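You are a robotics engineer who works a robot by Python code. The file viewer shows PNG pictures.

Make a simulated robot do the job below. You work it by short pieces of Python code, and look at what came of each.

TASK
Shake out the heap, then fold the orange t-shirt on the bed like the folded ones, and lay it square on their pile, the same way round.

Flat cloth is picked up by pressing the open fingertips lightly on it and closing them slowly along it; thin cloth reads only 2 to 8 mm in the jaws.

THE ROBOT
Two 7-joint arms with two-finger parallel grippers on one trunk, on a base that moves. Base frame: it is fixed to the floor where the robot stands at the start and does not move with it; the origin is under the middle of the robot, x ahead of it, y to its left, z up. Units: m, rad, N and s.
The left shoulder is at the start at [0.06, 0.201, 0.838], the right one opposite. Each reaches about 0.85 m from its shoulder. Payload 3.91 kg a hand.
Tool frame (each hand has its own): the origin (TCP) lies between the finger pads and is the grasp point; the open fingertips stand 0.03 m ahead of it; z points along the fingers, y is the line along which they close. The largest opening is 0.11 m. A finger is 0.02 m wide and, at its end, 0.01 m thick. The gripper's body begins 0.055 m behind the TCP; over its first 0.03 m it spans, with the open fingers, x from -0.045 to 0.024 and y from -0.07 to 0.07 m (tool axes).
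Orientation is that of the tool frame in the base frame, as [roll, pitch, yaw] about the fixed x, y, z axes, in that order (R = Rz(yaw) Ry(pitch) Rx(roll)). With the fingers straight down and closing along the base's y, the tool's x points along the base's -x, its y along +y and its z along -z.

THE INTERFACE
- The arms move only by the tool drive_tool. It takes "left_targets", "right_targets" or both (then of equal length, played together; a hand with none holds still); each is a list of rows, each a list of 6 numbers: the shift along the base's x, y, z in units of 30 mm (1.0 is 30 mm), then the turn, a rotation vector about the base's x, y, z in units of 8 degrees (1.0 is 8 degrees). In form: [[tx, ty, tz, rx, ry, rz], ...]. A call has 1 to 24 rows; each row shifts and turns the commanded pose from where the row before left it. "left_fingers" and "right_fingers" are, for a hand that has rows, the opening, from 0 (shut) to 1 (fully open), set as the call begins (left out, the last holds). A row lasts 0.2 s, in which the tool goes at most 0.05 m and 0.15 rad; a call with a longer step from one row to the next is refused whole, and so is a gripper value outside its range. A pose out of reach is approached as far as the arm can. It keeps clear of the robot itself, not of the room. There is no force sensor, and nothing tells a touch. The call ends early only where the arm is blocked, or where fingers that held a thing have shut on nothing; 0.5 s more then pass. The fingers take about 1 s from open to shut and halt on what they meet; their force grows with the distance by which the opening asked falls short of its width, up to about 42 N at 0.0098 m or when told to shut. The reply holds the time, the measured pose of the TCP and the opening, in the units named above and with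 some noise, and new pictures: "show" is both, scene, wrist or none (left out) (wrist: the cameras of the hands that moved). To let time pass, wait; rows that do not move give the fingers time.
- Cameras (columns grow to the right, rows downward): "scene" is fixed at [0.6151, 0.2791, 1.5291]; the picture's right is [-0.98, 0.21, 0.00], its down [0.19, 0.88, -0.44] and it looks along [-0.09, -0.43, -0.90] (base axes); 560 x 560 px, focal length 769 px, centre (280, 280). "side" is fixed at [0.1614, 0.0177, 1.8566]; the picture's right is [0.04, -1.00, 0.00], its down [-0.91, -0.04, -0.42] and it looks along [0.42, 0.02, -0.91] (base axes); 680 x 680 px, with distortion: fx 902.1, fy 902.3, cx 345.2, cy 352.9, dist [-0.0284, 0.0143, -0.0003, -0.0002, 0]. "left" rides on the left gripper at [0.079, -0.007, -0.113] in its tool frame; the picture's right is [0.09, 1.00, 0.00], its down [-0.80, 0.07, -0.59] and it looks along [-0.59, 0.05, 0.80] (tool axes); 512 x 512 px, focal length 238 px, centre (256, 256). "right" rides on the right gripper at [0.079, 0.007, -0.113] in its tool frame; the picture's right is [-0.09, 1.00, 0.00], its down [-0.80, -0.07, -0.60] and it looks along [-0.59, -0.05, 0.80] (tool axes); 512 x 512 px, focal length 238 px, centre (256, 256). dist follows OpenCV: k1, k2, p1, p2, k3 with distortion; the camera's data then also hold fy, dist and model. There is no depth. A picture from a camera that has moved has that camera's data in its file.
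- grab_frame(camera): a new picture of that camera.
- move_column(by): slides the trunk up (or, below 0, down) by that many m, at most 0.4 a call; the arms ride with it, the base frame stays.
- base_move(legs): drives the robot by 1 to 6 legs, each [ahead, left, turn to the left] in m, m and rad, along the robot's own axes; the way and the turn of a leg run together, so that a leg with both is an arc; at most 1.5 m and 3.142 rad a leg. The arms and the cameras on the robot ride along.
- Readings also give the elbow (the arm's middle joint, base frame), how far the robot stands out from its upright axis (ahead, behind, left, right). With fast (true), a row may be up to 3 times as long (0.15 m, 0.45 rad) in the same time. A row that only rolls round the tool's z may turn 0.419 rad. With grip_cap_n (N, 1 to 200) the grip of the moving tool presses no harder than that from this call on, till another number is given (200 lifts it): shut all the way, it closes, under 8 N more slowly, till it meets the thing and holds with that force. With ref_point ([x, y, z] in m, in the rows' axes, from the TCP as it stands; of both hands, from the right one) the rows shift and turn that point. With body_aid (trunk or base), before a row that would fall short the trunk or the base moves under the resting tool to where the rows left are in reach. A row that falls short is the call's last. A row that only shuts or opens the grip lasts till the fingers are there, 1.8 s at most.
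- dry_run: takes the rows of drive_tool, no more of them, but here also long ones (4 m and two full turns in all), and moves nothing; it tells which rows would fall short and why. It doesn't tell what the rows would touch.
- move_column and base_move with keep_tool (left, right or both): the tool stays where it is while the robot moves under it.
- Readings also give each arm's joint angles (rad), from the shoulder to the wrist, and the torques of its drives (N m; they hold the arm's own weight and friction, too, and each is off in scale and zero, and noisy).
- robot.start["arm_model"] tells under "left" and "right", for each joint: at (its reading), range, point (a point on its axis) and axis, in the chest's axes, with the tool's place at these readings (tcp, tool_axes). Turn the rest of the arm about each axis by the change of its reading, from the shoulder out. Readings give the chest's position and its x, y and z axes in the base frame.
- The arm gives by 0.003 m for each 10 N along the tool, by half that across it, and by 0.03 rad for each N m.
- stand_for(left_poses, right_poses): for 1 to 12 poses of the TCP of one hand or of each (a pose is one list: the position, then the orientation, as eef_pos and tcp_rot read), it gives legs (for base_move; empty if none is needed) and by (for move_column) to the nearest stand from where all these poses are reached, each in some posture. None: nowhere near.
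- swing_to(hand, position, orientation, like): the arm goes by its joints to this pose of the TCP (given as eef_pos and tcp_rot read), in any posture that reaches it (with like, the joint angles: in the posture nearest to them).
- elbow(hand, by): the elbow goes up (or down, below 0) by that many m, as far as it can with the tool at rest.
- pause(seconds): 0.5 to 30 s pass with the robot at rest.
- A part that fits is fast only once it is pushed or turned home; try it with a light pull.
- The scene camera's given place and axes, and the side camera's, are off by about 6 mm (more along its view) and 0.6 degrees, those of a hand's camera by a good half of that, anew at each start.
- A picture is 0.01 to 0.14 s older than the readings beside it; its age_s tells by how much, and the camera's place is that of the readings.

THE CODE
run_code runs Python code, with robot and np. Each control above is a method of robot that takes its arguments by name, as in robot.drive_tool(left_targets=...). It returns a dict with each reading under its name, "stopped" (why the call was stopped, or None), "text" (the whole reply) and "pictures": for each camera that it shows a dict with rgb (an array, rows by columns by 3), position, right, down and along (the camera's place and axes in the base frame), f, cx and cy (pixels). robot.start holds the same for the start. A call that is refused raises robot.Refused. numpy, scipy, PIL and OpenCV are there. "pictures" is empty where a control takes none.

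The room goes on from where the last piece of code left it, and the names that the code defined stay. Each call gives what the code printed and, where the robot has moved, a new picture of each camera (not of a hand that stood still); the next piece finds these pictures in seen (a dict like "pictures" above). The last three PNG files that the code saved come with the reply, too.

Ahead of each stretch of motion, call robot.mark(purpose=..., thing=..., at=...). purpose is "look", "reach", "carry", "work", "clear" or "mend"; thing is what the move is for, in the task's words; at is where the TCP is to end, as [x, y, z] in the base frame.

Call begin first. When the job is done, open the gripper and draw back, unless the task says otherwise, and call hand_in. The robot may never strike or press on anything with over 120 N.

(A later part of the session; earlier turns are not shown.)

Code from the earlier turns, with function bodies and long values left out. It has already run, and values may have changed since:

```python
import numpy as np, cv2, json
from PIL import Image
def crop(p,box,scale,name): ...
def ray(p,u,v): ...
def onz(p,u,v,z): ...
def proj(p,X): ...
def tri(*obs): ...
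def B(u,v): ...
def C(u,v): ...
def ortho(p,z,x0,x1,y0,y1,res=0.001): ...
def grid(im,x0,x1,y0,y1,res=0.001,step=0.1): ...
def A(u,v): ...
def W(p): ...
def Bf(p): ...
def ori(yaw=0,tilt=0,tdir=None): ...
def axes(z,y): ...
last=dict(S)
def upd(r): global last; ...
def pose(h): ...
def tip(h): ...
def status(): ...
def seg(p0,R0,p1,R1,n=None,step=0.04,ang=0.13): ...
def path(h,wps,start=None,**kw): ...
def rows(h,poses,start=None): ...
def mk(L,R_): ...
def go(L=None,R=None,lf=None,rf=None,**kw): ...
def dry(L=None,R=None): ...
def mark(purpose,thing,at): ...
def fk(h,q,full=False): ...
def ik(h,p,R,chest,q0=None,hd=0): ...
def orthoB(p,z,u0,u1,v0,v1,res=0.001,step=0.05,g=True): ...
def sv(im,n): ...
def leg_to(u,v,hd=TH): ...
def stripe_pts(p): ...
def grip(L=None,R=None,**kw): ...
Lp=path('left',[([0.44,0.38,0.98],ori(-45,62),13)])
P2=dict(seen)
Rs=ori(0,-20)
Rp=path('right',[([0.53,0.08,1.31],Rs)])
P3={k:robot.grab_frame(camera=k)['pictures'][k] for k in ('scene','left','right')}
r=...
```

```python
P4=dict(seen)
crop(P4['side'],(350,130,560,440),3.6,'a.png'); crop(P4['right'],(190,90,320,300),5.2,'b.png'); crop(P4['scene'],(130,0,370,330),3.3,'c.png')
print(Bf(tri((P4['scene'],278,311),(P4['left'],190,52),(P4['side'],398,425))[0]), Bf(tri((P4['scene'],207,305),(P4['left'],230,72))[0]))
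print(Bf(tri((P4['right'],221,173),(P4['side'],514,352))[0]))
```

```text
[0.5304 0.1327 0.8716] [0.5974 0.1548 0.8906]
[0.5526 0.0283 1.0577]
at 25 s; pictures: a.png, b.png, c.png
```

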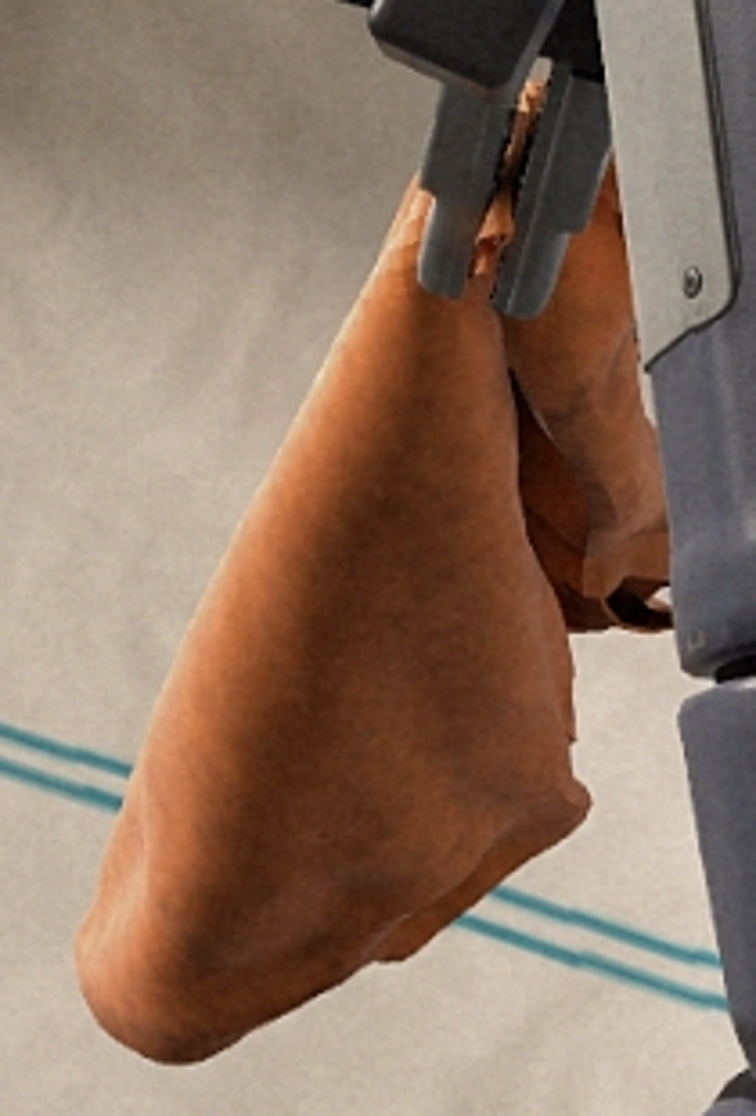

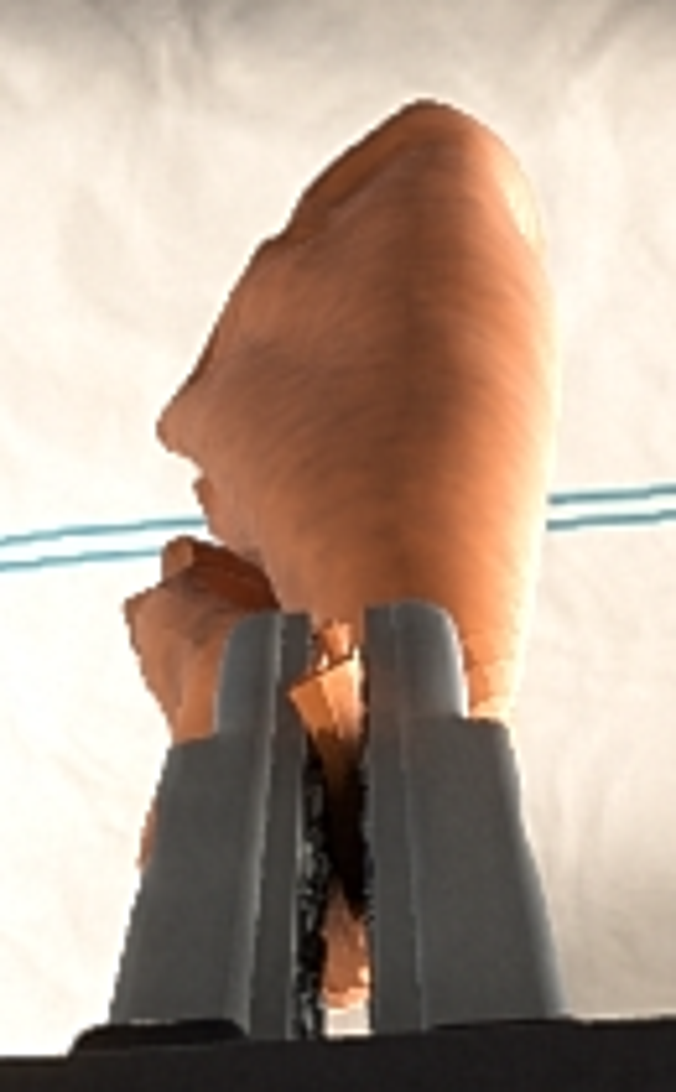

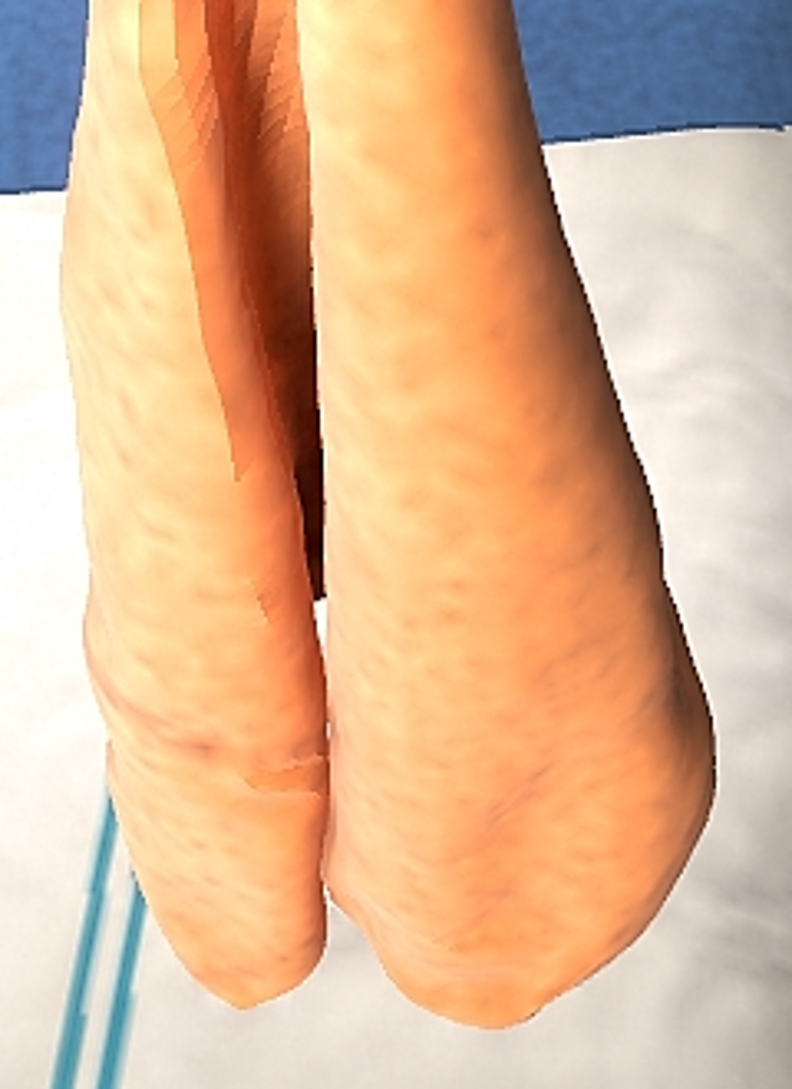

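```python
mark('work','orange t-shirt (turn its shoulders to the left hand)',[0.60,0.08,1.19])
r=upd(robot.move_column(by=-0.11))
Rp=path('right',[([0.58,0.08,1.20],ori(85,4,0)),([0.60,0.08,1.19],ori(170,4,0))],ang=0.145)
print(len(Rp)); d=dry(None,Rp)
if 'every row' in d['text']:
    r=go(R=Rp); status()
```

```text
22
every row is in reach
left tcp [0.4396 0.3786 1.0205] tip [0.4583 0.3598 1.0064] z [ 0.62 -0.63 -0.47] y [0.71 0.71 0.  ] open 0.1099 q [-0.534, -0.185, -1.166, 2.239, 0.878, 0.873, -2.131] elb [0.08 0.45 1.32]
right tcp [0.5995 0.0795 1.1897] tip [0.6015 0.0796 1.1598] z [ 0.07  0.   -1.  ] y [-0.17 -0.99 -0.01] open 0.0046 q [-0.536, 0.738, 0.131, 0.71, -0.424, 1.833, -2.426] elb [ 0.33 -0.08  1.3 ]
t 31.4 stopped None base [0.0757 0.0982] -0.0027144412854444022 chest z 1.0218
at 31 s; pictures: scene, right, left, side
```

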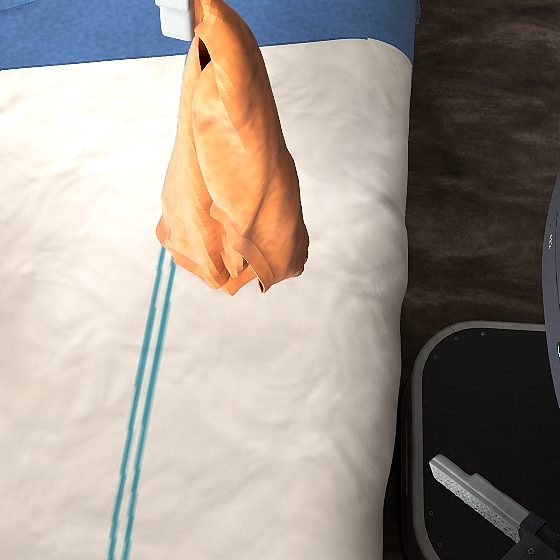

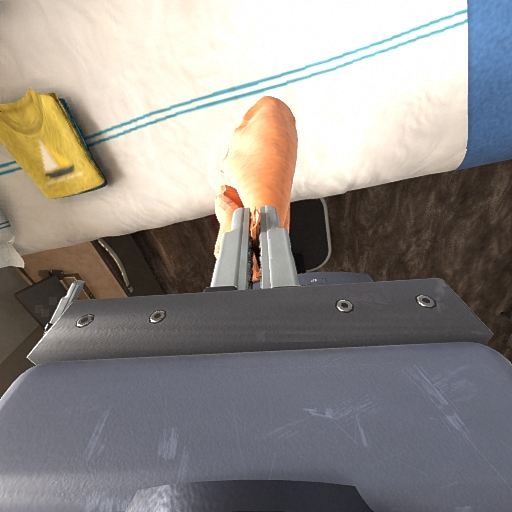

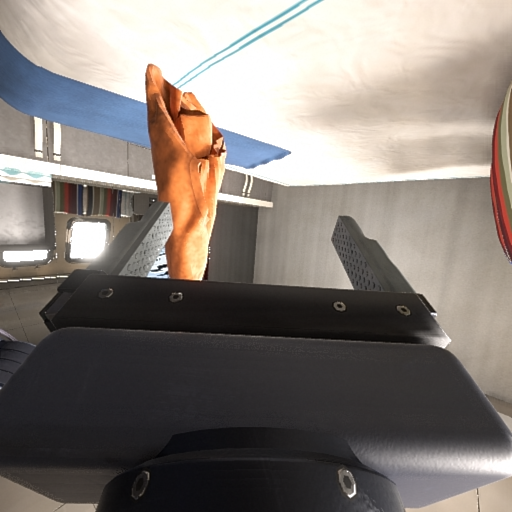

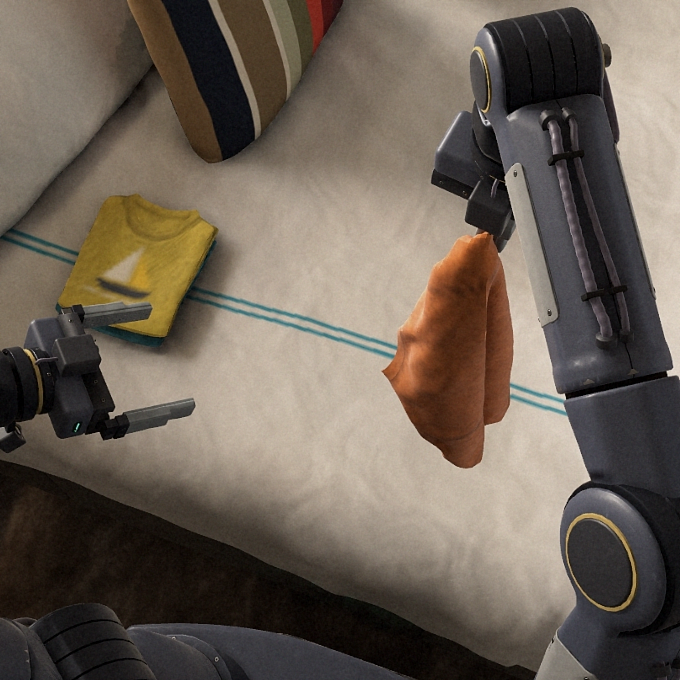

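```python
def avg(cam,n=4):
    ps=[robot.grab_frame(camera=cam)['pictures'][cam] for i in range(n)]
    p=dict(ps[-1]); p['rgb']=np.mean([q['rgb'] for q in ps],0).astype(np.uint8); return p
def snap(cams=('scene','side','left','right'),n=1): return {k:avg(k,n) for k in cams}
P5=snap()
def enh(im,ch=None):
    im=im.astype(np.float32); b=cv2.GaussianBlur(im,(0,0),6); return np.clip(im+1.2*(im-b),0,255).astype(np.uint8)
crop(P5['scene'],(140,0,330,310),3.8,'a.png')
sv(np.array(Image.fromarray(P5['left']['rgb']).crop((125,50,250,290)).resize((625,1200),Image.BICUBIC).rotate(180)),'b.png')
crop(P5['side'],(370,220,530,480),4.5,'c.png')
```

```text
at 34 s; pictures: a.png, b.png, c.png
```

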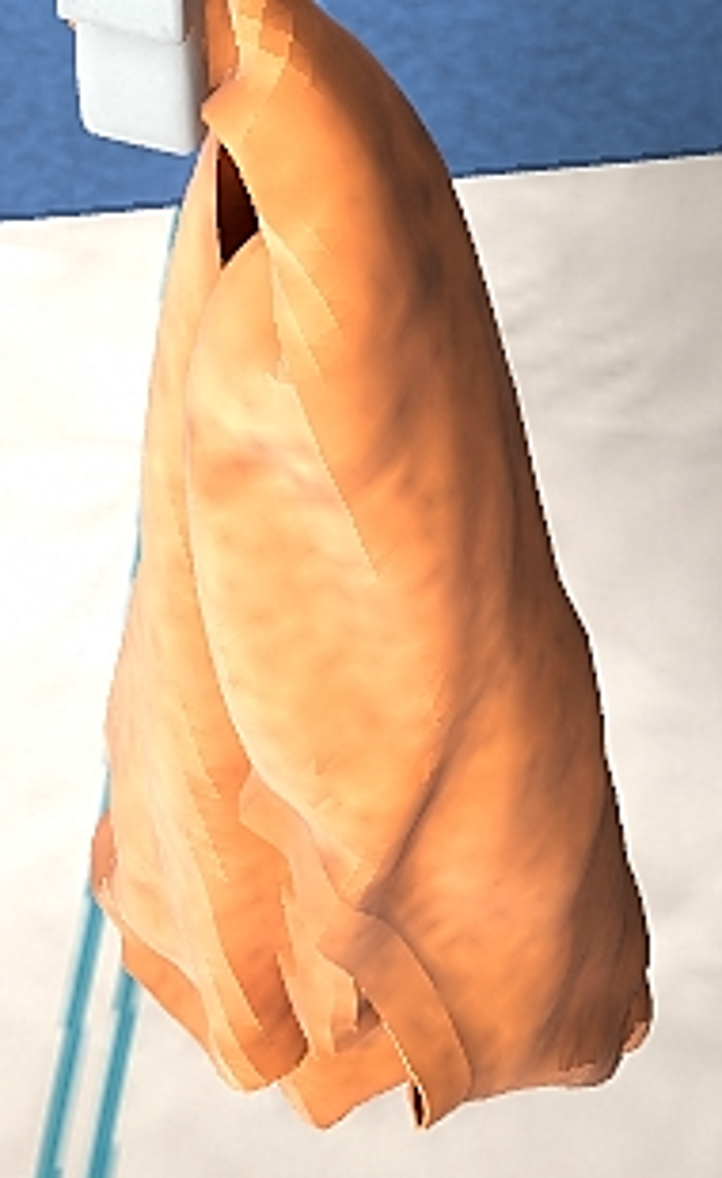

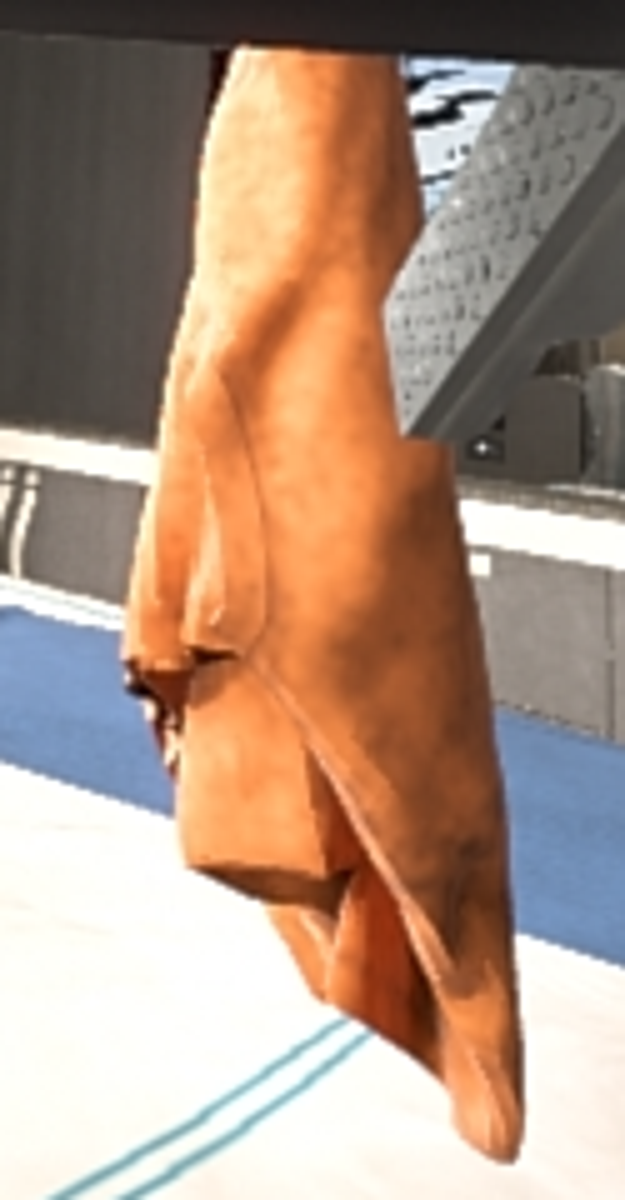

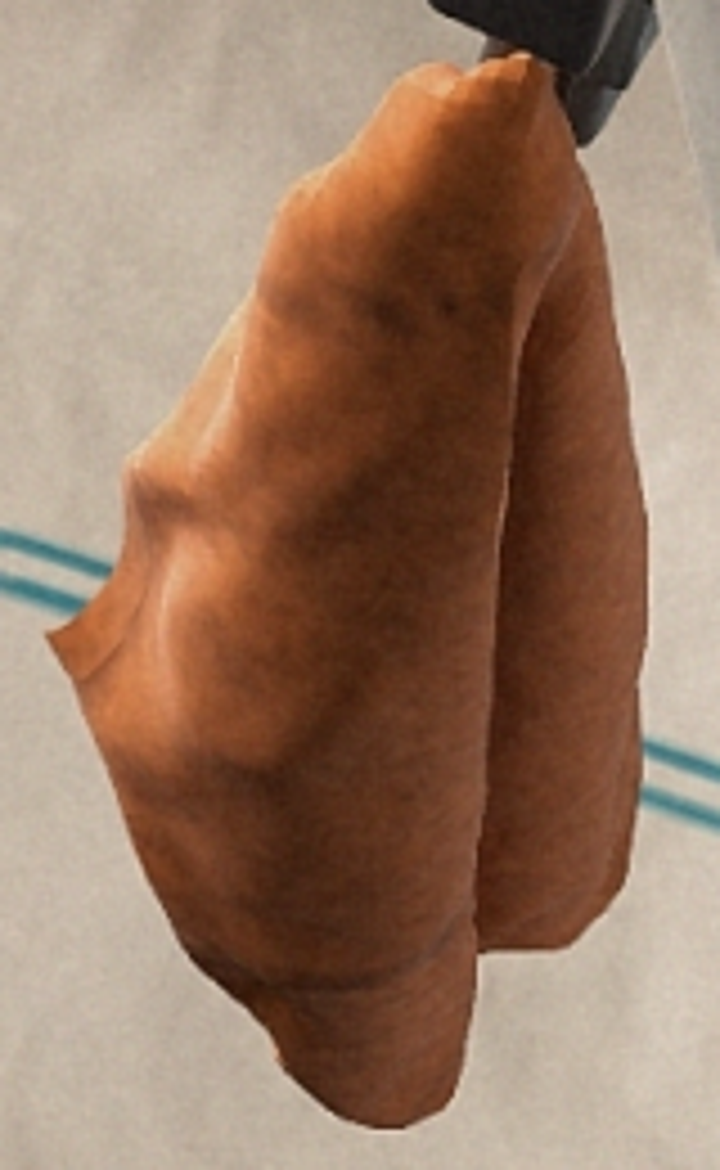

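```python
def T(*o):
    X,e=tri(*o); return Bf(X).round(3),np.round(e,3)
SC=lambda u,v:(P5['scene'],140+u/3.8,v/3.8)
LF=lambda u,v:(P5['left'],250-u/5,290-v/5)
SD=lambda u,v:(P5['side'],370+u/4.5,220+v/4.5)
print('low neck',T(SC(425,1130),LF(185,645),SD(48,635)))
print('low neck base',T(SC(470,1095),LF(255,650),SD(78,682)))
print('up neck',T(SC(245,790),LF(205,375)),T(SC(245,790),SD(128,465)),T(SC(355,905),LF(215,370)))
print('hem corner',T(SC(245,1090),LF(128,665)))
print('sleeve end',T(LF(500,1162),SD(385,1128)))
print('sleeve seam',T(LF(450,980),SD(255,1000)),T(SC(560,1085),LF(450,980)))
print('cuff',T(SC(205,110),SD(420,70)))
print('up seam',T(SC(190,430),SD(285,205)))
crop(P5['right'],(190,80,320,300),5.2,'b.png')
g=P5['scene']['rgb'][:,:,1:].mean(2); g=cv2.resize(g[0:310,140:330],None,fx=3.8,fy=3.8,interpolation=cv2.INTER_CUBIC)
sv(np.clip((g-40)*1.5,0,255).astype(np.uint8),'a.png')
```

```text
low neck (array([0.561, 0.161, 0.921]), array([0.006, 0.005, 0.003]))
low neck base (array([0.55 , 0.149, 0.921]), array([0.004, 0.001, 0.004]))
up neck (array([0.595, 0.12 , 1.   ]), array([0., 0.])) (array([0.58, 0.14, 1.02]), array([0.013, 0.013])) (array([0.569, 0.148, 1.003]), array([0.001, 0.001]))
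hem corner (array([0.601, 0.145, 0.904]), array([0.001, 0.001]))
sleeve end (array([0.522, 0.04 , 0.756]), array([0.001, 0.001]))
sleeve seam (array([0.521, 0.084, 0.824]), array([0.001, 0.001])) (array([0.522, 0.096, 0.826]), array([0.007, 0.007]))
cuff (array([0.588, 0.101, 1.178]), array([0.001, 0.001]))
up seam (array([0.591, 0.121, 1.118]), array([0.004, 0.004]))
at 34 s; pictures: b.png, a.png
```

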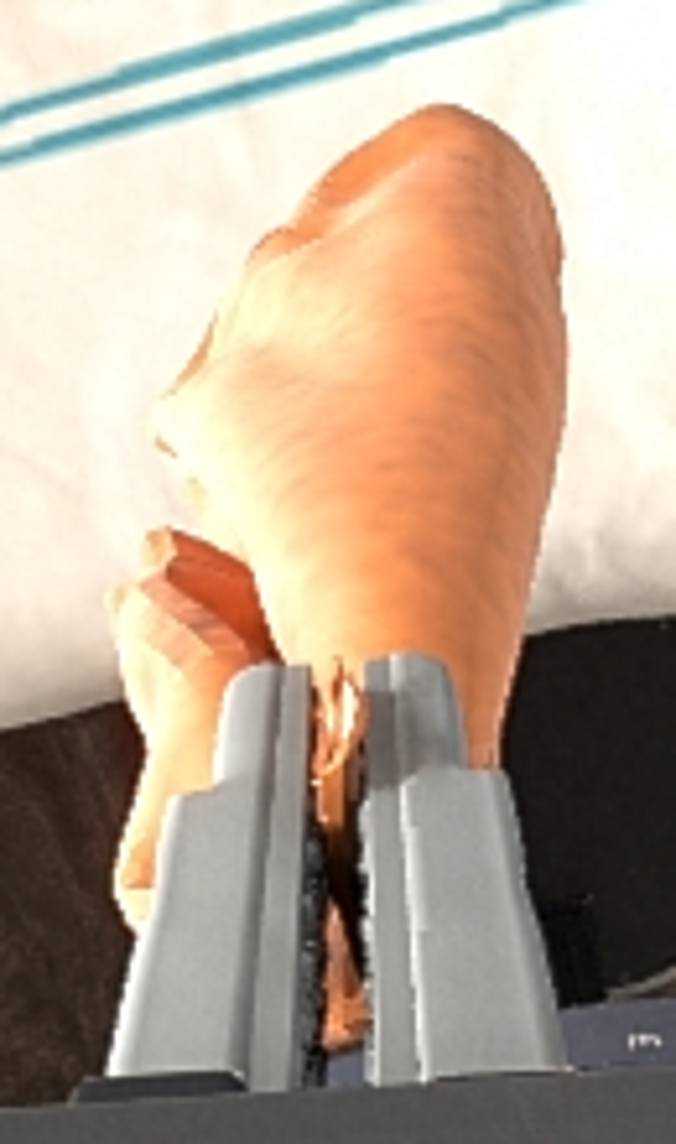

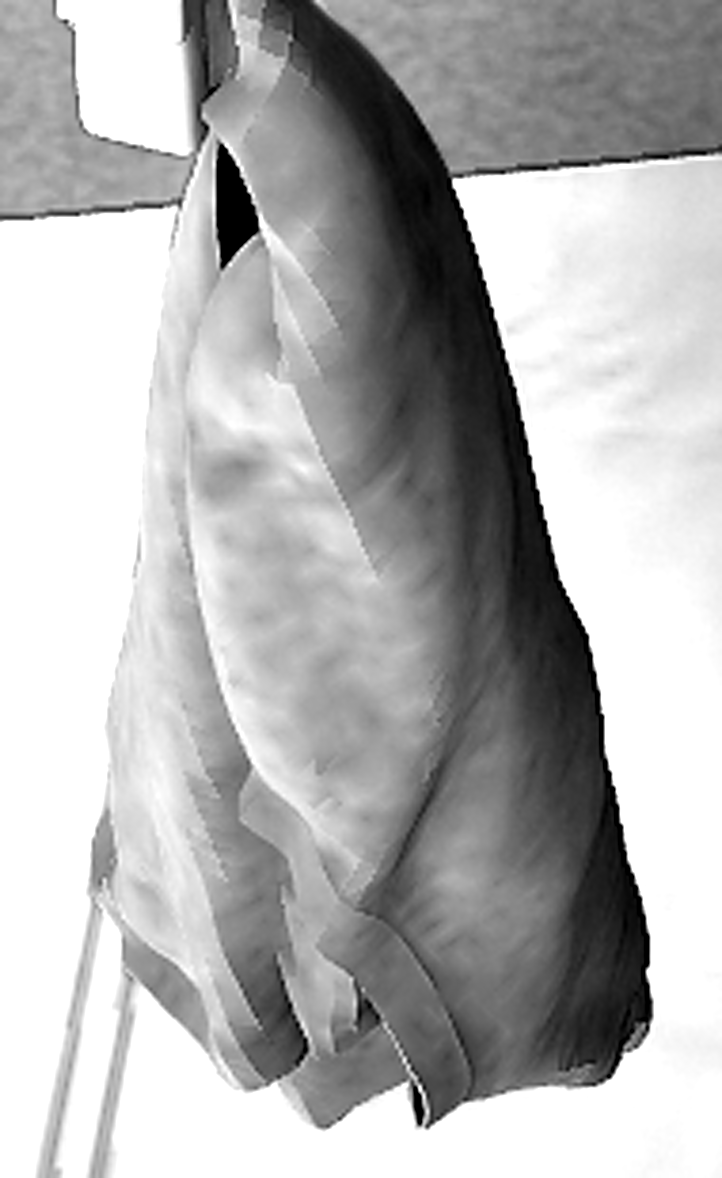

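```python
def simpath(h,poses,chest=None,q=None,show=3):
    if chest is None: chest=Bf(last['chest position'])
    q=np.array(last[h+'_joint angles'] if q is None else q)
    for i,(p,R) in enumerate(poses):
        q,e=ik(h,p,R,chest,q)
        if i%show==show-1 or i==len(poses)-1 or e>0.003: print(i,q.round(2),round(e,4),(fk(h,q,True)[2][3]+chest).round(2))
    return q
Rpre=axes([0.15,-0.97,-0.2],[-1,0,0]); print(Rpre)
p0,R0=pose('left')
mid=axes([0.42,-0.84,-0.35],[0,0,1]); mid2=axes([0.42,-0.84,-0.35],[0,0,-1])
for m in (mid,mid2):
    Lp=path('left',[([0.51,0.33,0.99],m),([0.585,0.26,0.935],Rpre)],ang=0.145)
    print(len(Lp),m[:,0]); q=simpath('left',Lp); dry(Lp)
```

```text
[[ 0.     -0.9887  0.1497]
 [-0.2019 -0.1467 -0.9684]
 [ 0.9794 -0.0302 -0.1997]]
24 [0.8944 0.4472 0.    ]
2 [-1.12 -0.29 -1.66  2.21  0.86  0.8  -2.57] 0.0 [0.09 0.49 1.3 ]
5 [-1.35 -0.49 -1.76  2.16  0.68  0.7  -2.84] 0.0 [0.1  0.55 1.25]
8 [-1.48 -0.71 -1.74  2.09  0.34  0.65 -2.97] 0.0 [0.12 0.6  1.19]
11 [-1.59 -0.94 -1.64  2.   -0.13  0.69 -2.97] 0.0 [0.14 0.63 1.11]
14 [-1.69 -1.38 -1.46  1.95 -0.69  0.82 -2.97] 0.0 [0.18 0.63 0.97]
15 [-1.73 -1.44 -1.42  1.95 -0.82  0.85 -2.97] 0.012 [0.19 0.63 0.95]
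16 [-1.77 -1.44 -1.41  1.97 -0.91  0.83 -2.97] 0.0295 [0.2  0.63 0.95]
17 [-1.8  -1.44 -1.41  2.   -1.02  0.8  -2.97] 0.0464 [0.21 0.62 0.95]
18 [-1.82 -1.44 -1.43  2.03 -1.14  0.75 -2.97] 0.0626 [0.22 0.62 0.95]
19 [-1.84 -1.44 -1.46  2.07 -1.27  0.68 -2.97] 0.0777 [0.23 0.62 0.95]
20 [-1.86 -1.44 -1.52  2.11 -1.43  0.58 -2.97] 0.0915 [0.23 0.62 0.96]
23 [-2.22 -0.98 -2.3   1.62 -2.71 -0.95 -2.07] 0.0 [0.31 0.58 1.12]
left hand would fall short: row 19, 20, 21, 22, 23, 24 (row 19: joint 2, 7 at its end (1 is at the shoulder); short by 0.01 m and 0.14 rad; another posture of the arm reaches the last pose; with body_aid the robot looks for a place from which the rows are in reach)
22 [-0.8944 -0.4472  0.    ]
2 [-0.5   0.1  -1.21  2.17  1.06  1.1  -1.88] 0.0 [0.17 0.4  1.34]
5 [-0.4   0.3  -1.15  2.1   1.17  1.29 -1.55] 0.0 [0.23 0.38 1.34]
8 [-0.31  0.45 -1.08  2.03  1.27  1.44 -1.21] 0.0 [0.28 0.36 1.32]
11 [-0.27  0.57 -1.02  1.97  1.34  1.53 -0.84] 0.0 [0.31 0.35 1.31]
14 [-0.25  0.7  -0.97  1.87  1.37  1.59 -0.42] 0.0 [0.35 0.34 1.28]
17 [-0.22  0.81 -0.91  1.76  1.41  1.67 -0.01] 0.0 [0.38 0.33 1.26]
20 [-0.17  0.92 -0.83  1.65  1.46  1.73  0.39] 0.0 [0.4  0.33 1.23]
21 [-0.15  0.96 -0.81  1.62  1.49  1.75  0.53] 0.0 [0.41 0.33 1.22]
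every row is in reach
at 34 s; pictures: scene, side
```

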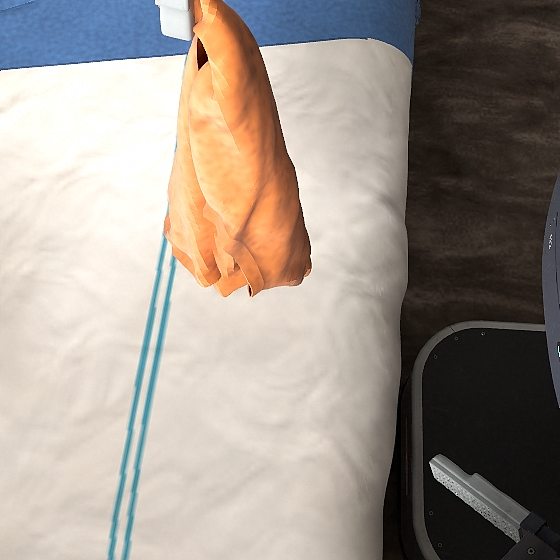

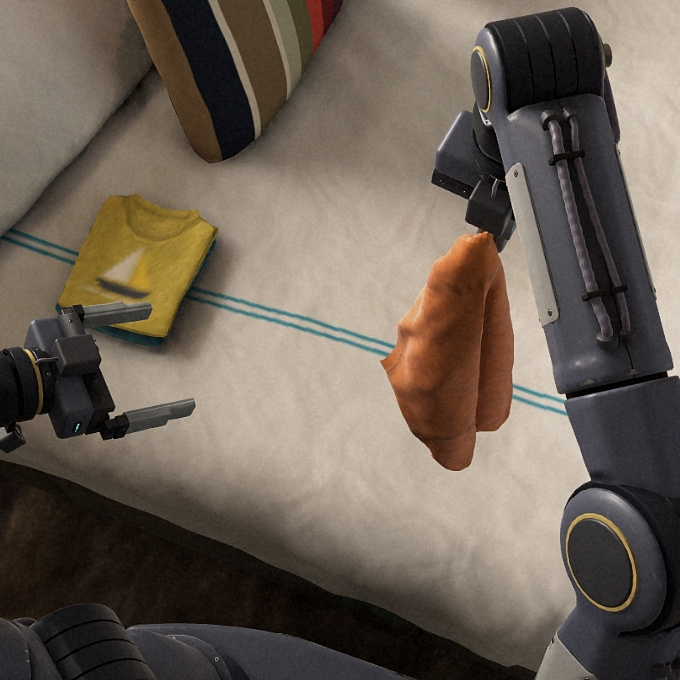

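```python
mark('reach','orange t-shirt (hem corner)',[0.60,0.145,0.915])
r=go(Lp,None,lf=0.42); status()
P6=snap()
crop(P6['left'],(130,60,390,300),4.2,'a.png'); crop(P6['scene'],(120,150,340,400),4.2,'b.png'); crop(P6['right'],(170,80,320,300),5,'c.png')
```

```text
left tcp [0.5848 0.2606 0.9351] tip [0.5892 0.2315 0.9292] z [ 0.15 -0.97 -0.2 ] y [-0.99 -0.14 -0.02] open 0.0462 q [-0.133, 0.932, -0.77, 1.627, 1.456, 1.724, 0.534] elb [0.41 0.34 1.22]
right tcp [0.5995 0.0789 1.19  ] tip [0.6015 0.079  1.1601] z [ 0.07  0.   -1.  ] y [-0.17 -0.98 -0.01] open 0.0046 q [-0.536, 0.735, 0.133, 0.716, -0.422, 1.831, -2.421] elb [ 0.33 -0.08  1.3 ]
t 38.9 stopped None base [0.0757 0.0982] -0.0027144412854444022 chest z 1.0219
at 39 s; pictures: scene, left, side, a.png, b.png, c.png
```

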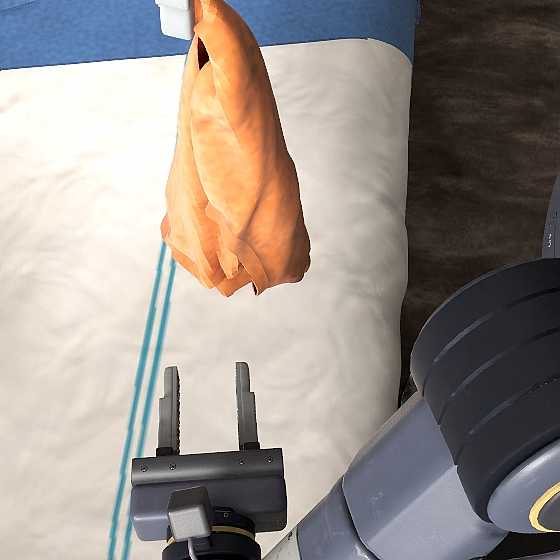

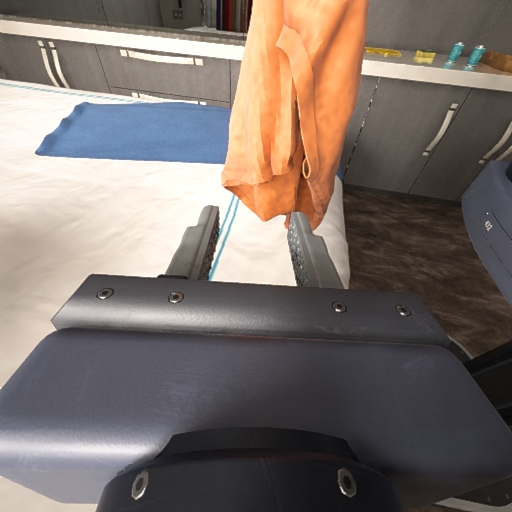

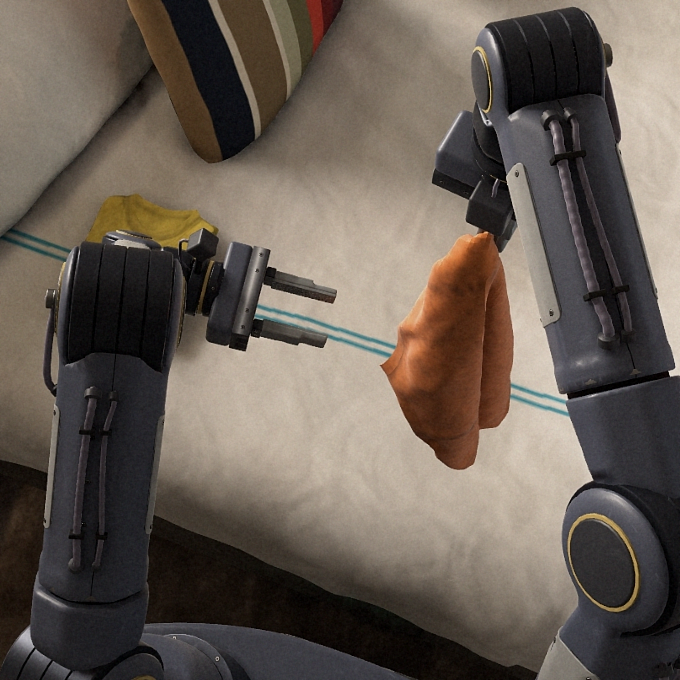

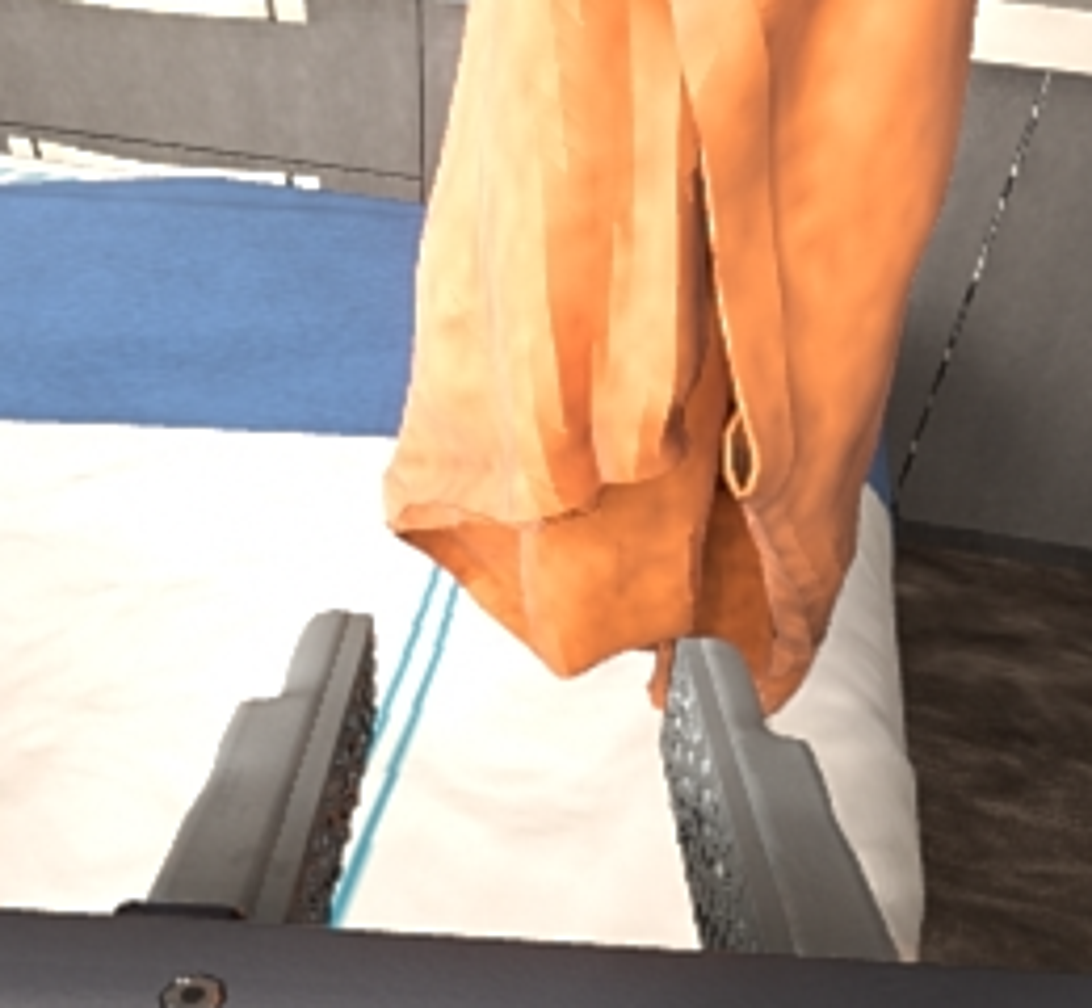

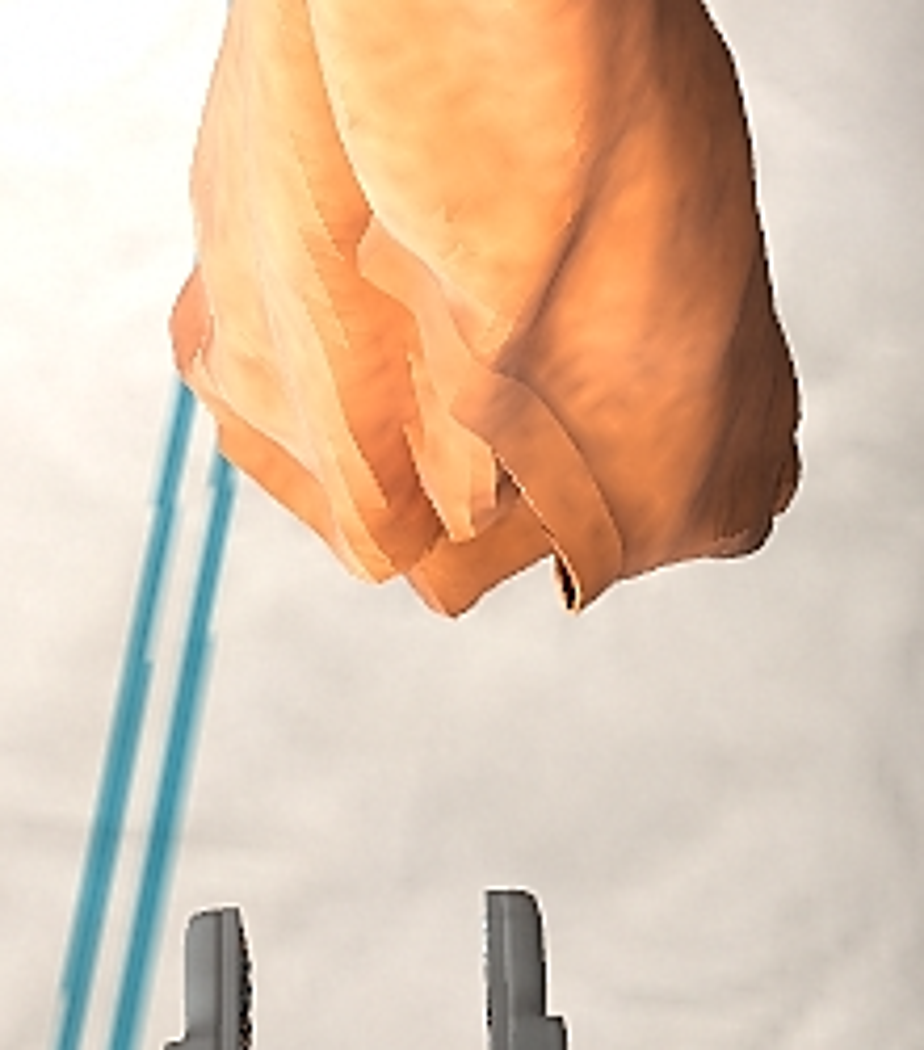

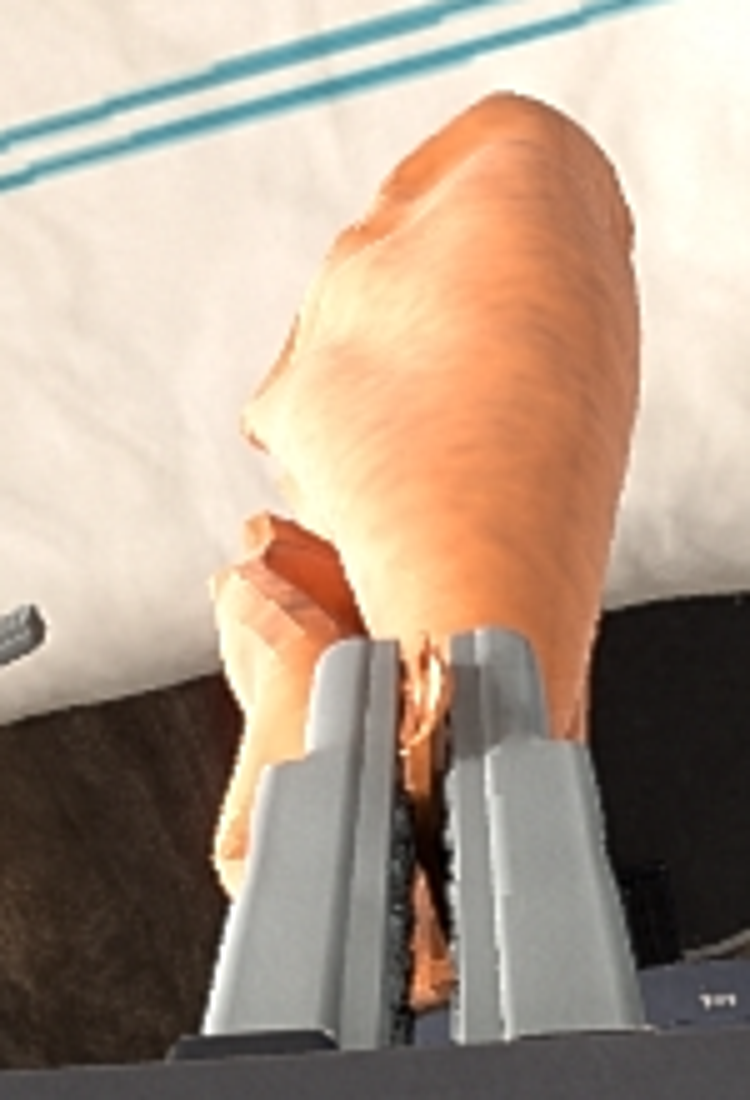

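```python
SC=lambda u,v:(P6['scene'],120+u/4.2,150+v/4.2)
LF=lambda u,v:(P6['left'],130+u/4.2,60+v/4.2)
RT=lambda u,v:(P6['right'],170+u/5,80+v/5)
print('A',T(SC(375,582),LF(530,522)),T(SC(375,582),LF(530,522),RT(245,425)))
print('B',T(SC(462,542),LF(630,482)))
print('B2',T(SC(500,515),LF(688,455)))
print('valley',T(SC(440,535),LF(597,487)))
print('collar',T(SC(575,612),LF(742,497)),T(SC(575,612),LF(742,497),RT(212,585)))
print('far',T(SC(180,370),LF(390,525)))
print('low',T(SC(452,617),LF(567,678)))
pp,RR=pose('left'); print('tips',T(SC(238,908),LF(370,615)),T(SC(488,890),LF(678,640)), pp+0.03*RR[:,2]+0.01*RR[:,0]-0.023*RR[:,1], pp+0.03*RR[:,2]+0.01*RR[:,0]+0.023*RR[:,1])
def gch(p,box,s,name,lo=None,hi=None):
    g=p['rgb'][box[1]:box[3],box[0]:box[2],1:].astype(np.float32).mean(2); g=cv2.resize(g,None,fx=s,fy=s,interpolation=cv2.INTER_CUBIC)
    g=g+1.0*(g-cv2.GaussianBlur(g,(0,0),4*s))
    lo=np.percentile(g,2) if lo is None else lo; hi=np.percentile(g,90) if hi is None else hi
    sv(np.clip((g-lo)/(hi-lo)*255,0,255).astype(np.uint8),name)
gch(avg('left',4),(210,0,370,240),5,'a.png',30,220); gch(avg('scene',4),(150,130,290,310),6.5,'b.png',30,220)
```

```text
A (array([0.598, 0.147, 0.908]), array([0.003, 0.003])) (array([0.6  , 0.145, 0.905]), array([0.004, 0.002, 0.003]))
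B (array([0.578, 0.142, 0.918]), array([0.001, 0.001]))
B2 (array([0.568, 0.139, 0.926]), array([0.001, 0.001]))
valley (array([0.585, 0.138, 0.914]), array([0.002, 0.002]))
collar (array([0.553, 0.161, 0.928]), array([0.002, 0.002])) (array([0.557, 0.165, 0.931]), array([0.006, 0.001, 0.007]))
far (array([0.657, 0.068, 0.851]), array([0.001, 0.001]))
low (array([0.587, 0.125, 0.845]), array([0.002, 0.002]))
tips (array([0.612, 0.235, 0.942]), array([0.002, 0.002])) (array([0.565, 0.226, 0.938]), array([0.002, 0.002])) [0.612  0.2328 0.9395] [0.5665 0.2262 0.9384]
at 39 s; pictures: a.png, b.png
```

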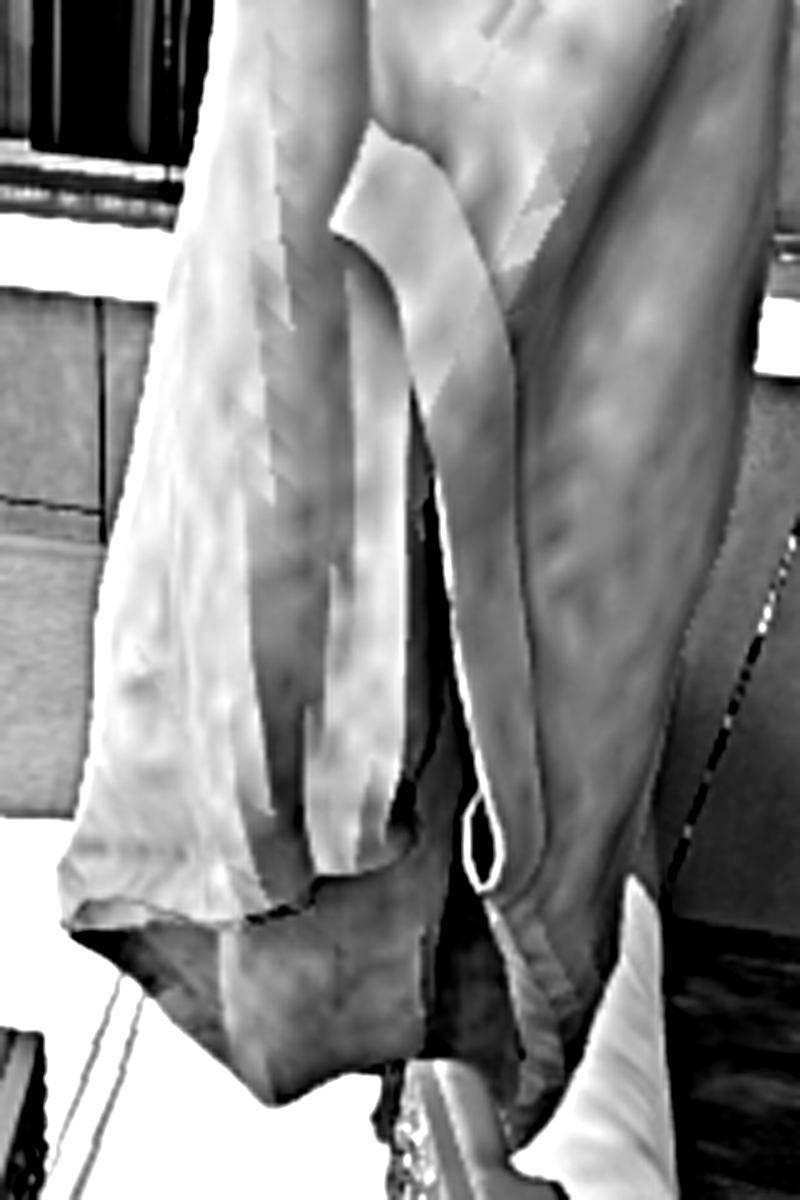

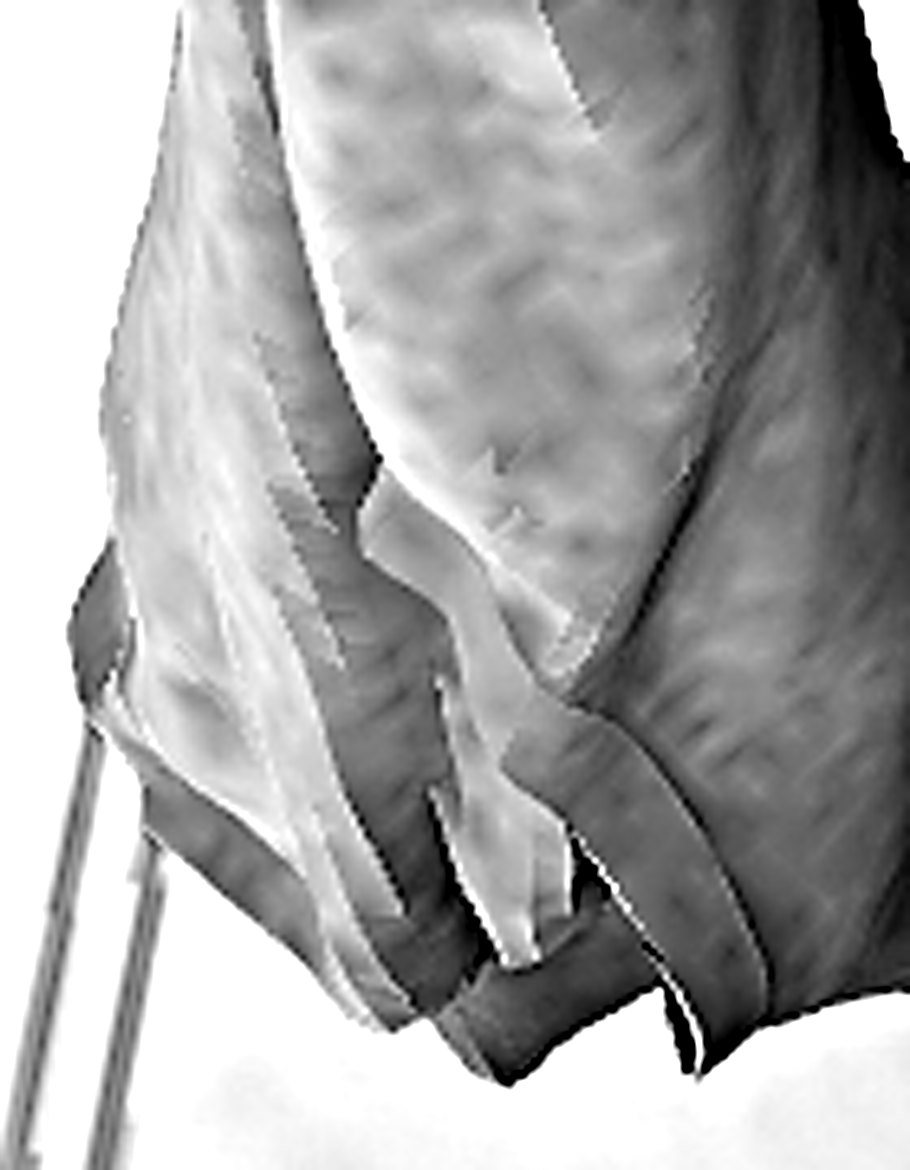

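```python
def tp(t,R): return np.array(t,float)-0.03*R[:,2]
Rg=axes([0.0,-0.98,-0.2],[-1,0,0])
Lp=path('left',[(tp([0.598,0.180,0.936],Rg),Rg,2),(tp([0.597,0.152,0.934],Rg),Rg,1),(tp([0.584,0.146,0.934],Rg),Rg,2),(tp([0.583,0.118,0.930],Rg),Rg,2)])
r=go(Lp); status()
P7=snap(('scene','left'))
crop(P7['left'],(130,60,390,300),4.2,'a.png'); crop(P7['scene'],(120,150,340,400),4.2,'b.png')
```

```text
left tcp [0.5827 0.1473 0.9363] tip [0.5826 0.1179 0.9303] z [-0.   -0.98 -0.2 ] y [-1.    0.   -0.01] open 0.0462 q [-0.314, 0.983, -0.667, 1.621, 1.496, 1.611, 0.593] elb [0.4  0.28 1.23]
right tcp [0.5997 0.0786 1.1899] tip [0.6018 0.0786 1.16  ] z [ 0.07  0.   -1.  ] y [-0.17 -0.98 -0.01] open 0.0046 q [-0.536, 0.735, 0.133, 0.716, -0.422, 1.831, -2.421] elb [ 0.33 -0.08  1.3 ]
t 41.1 stopped None base [0.0757 0.0982] -0.0027144412854444022 chest z 1.0219
at 41 s; pictures: scene, left, side, a.png, b.png
```

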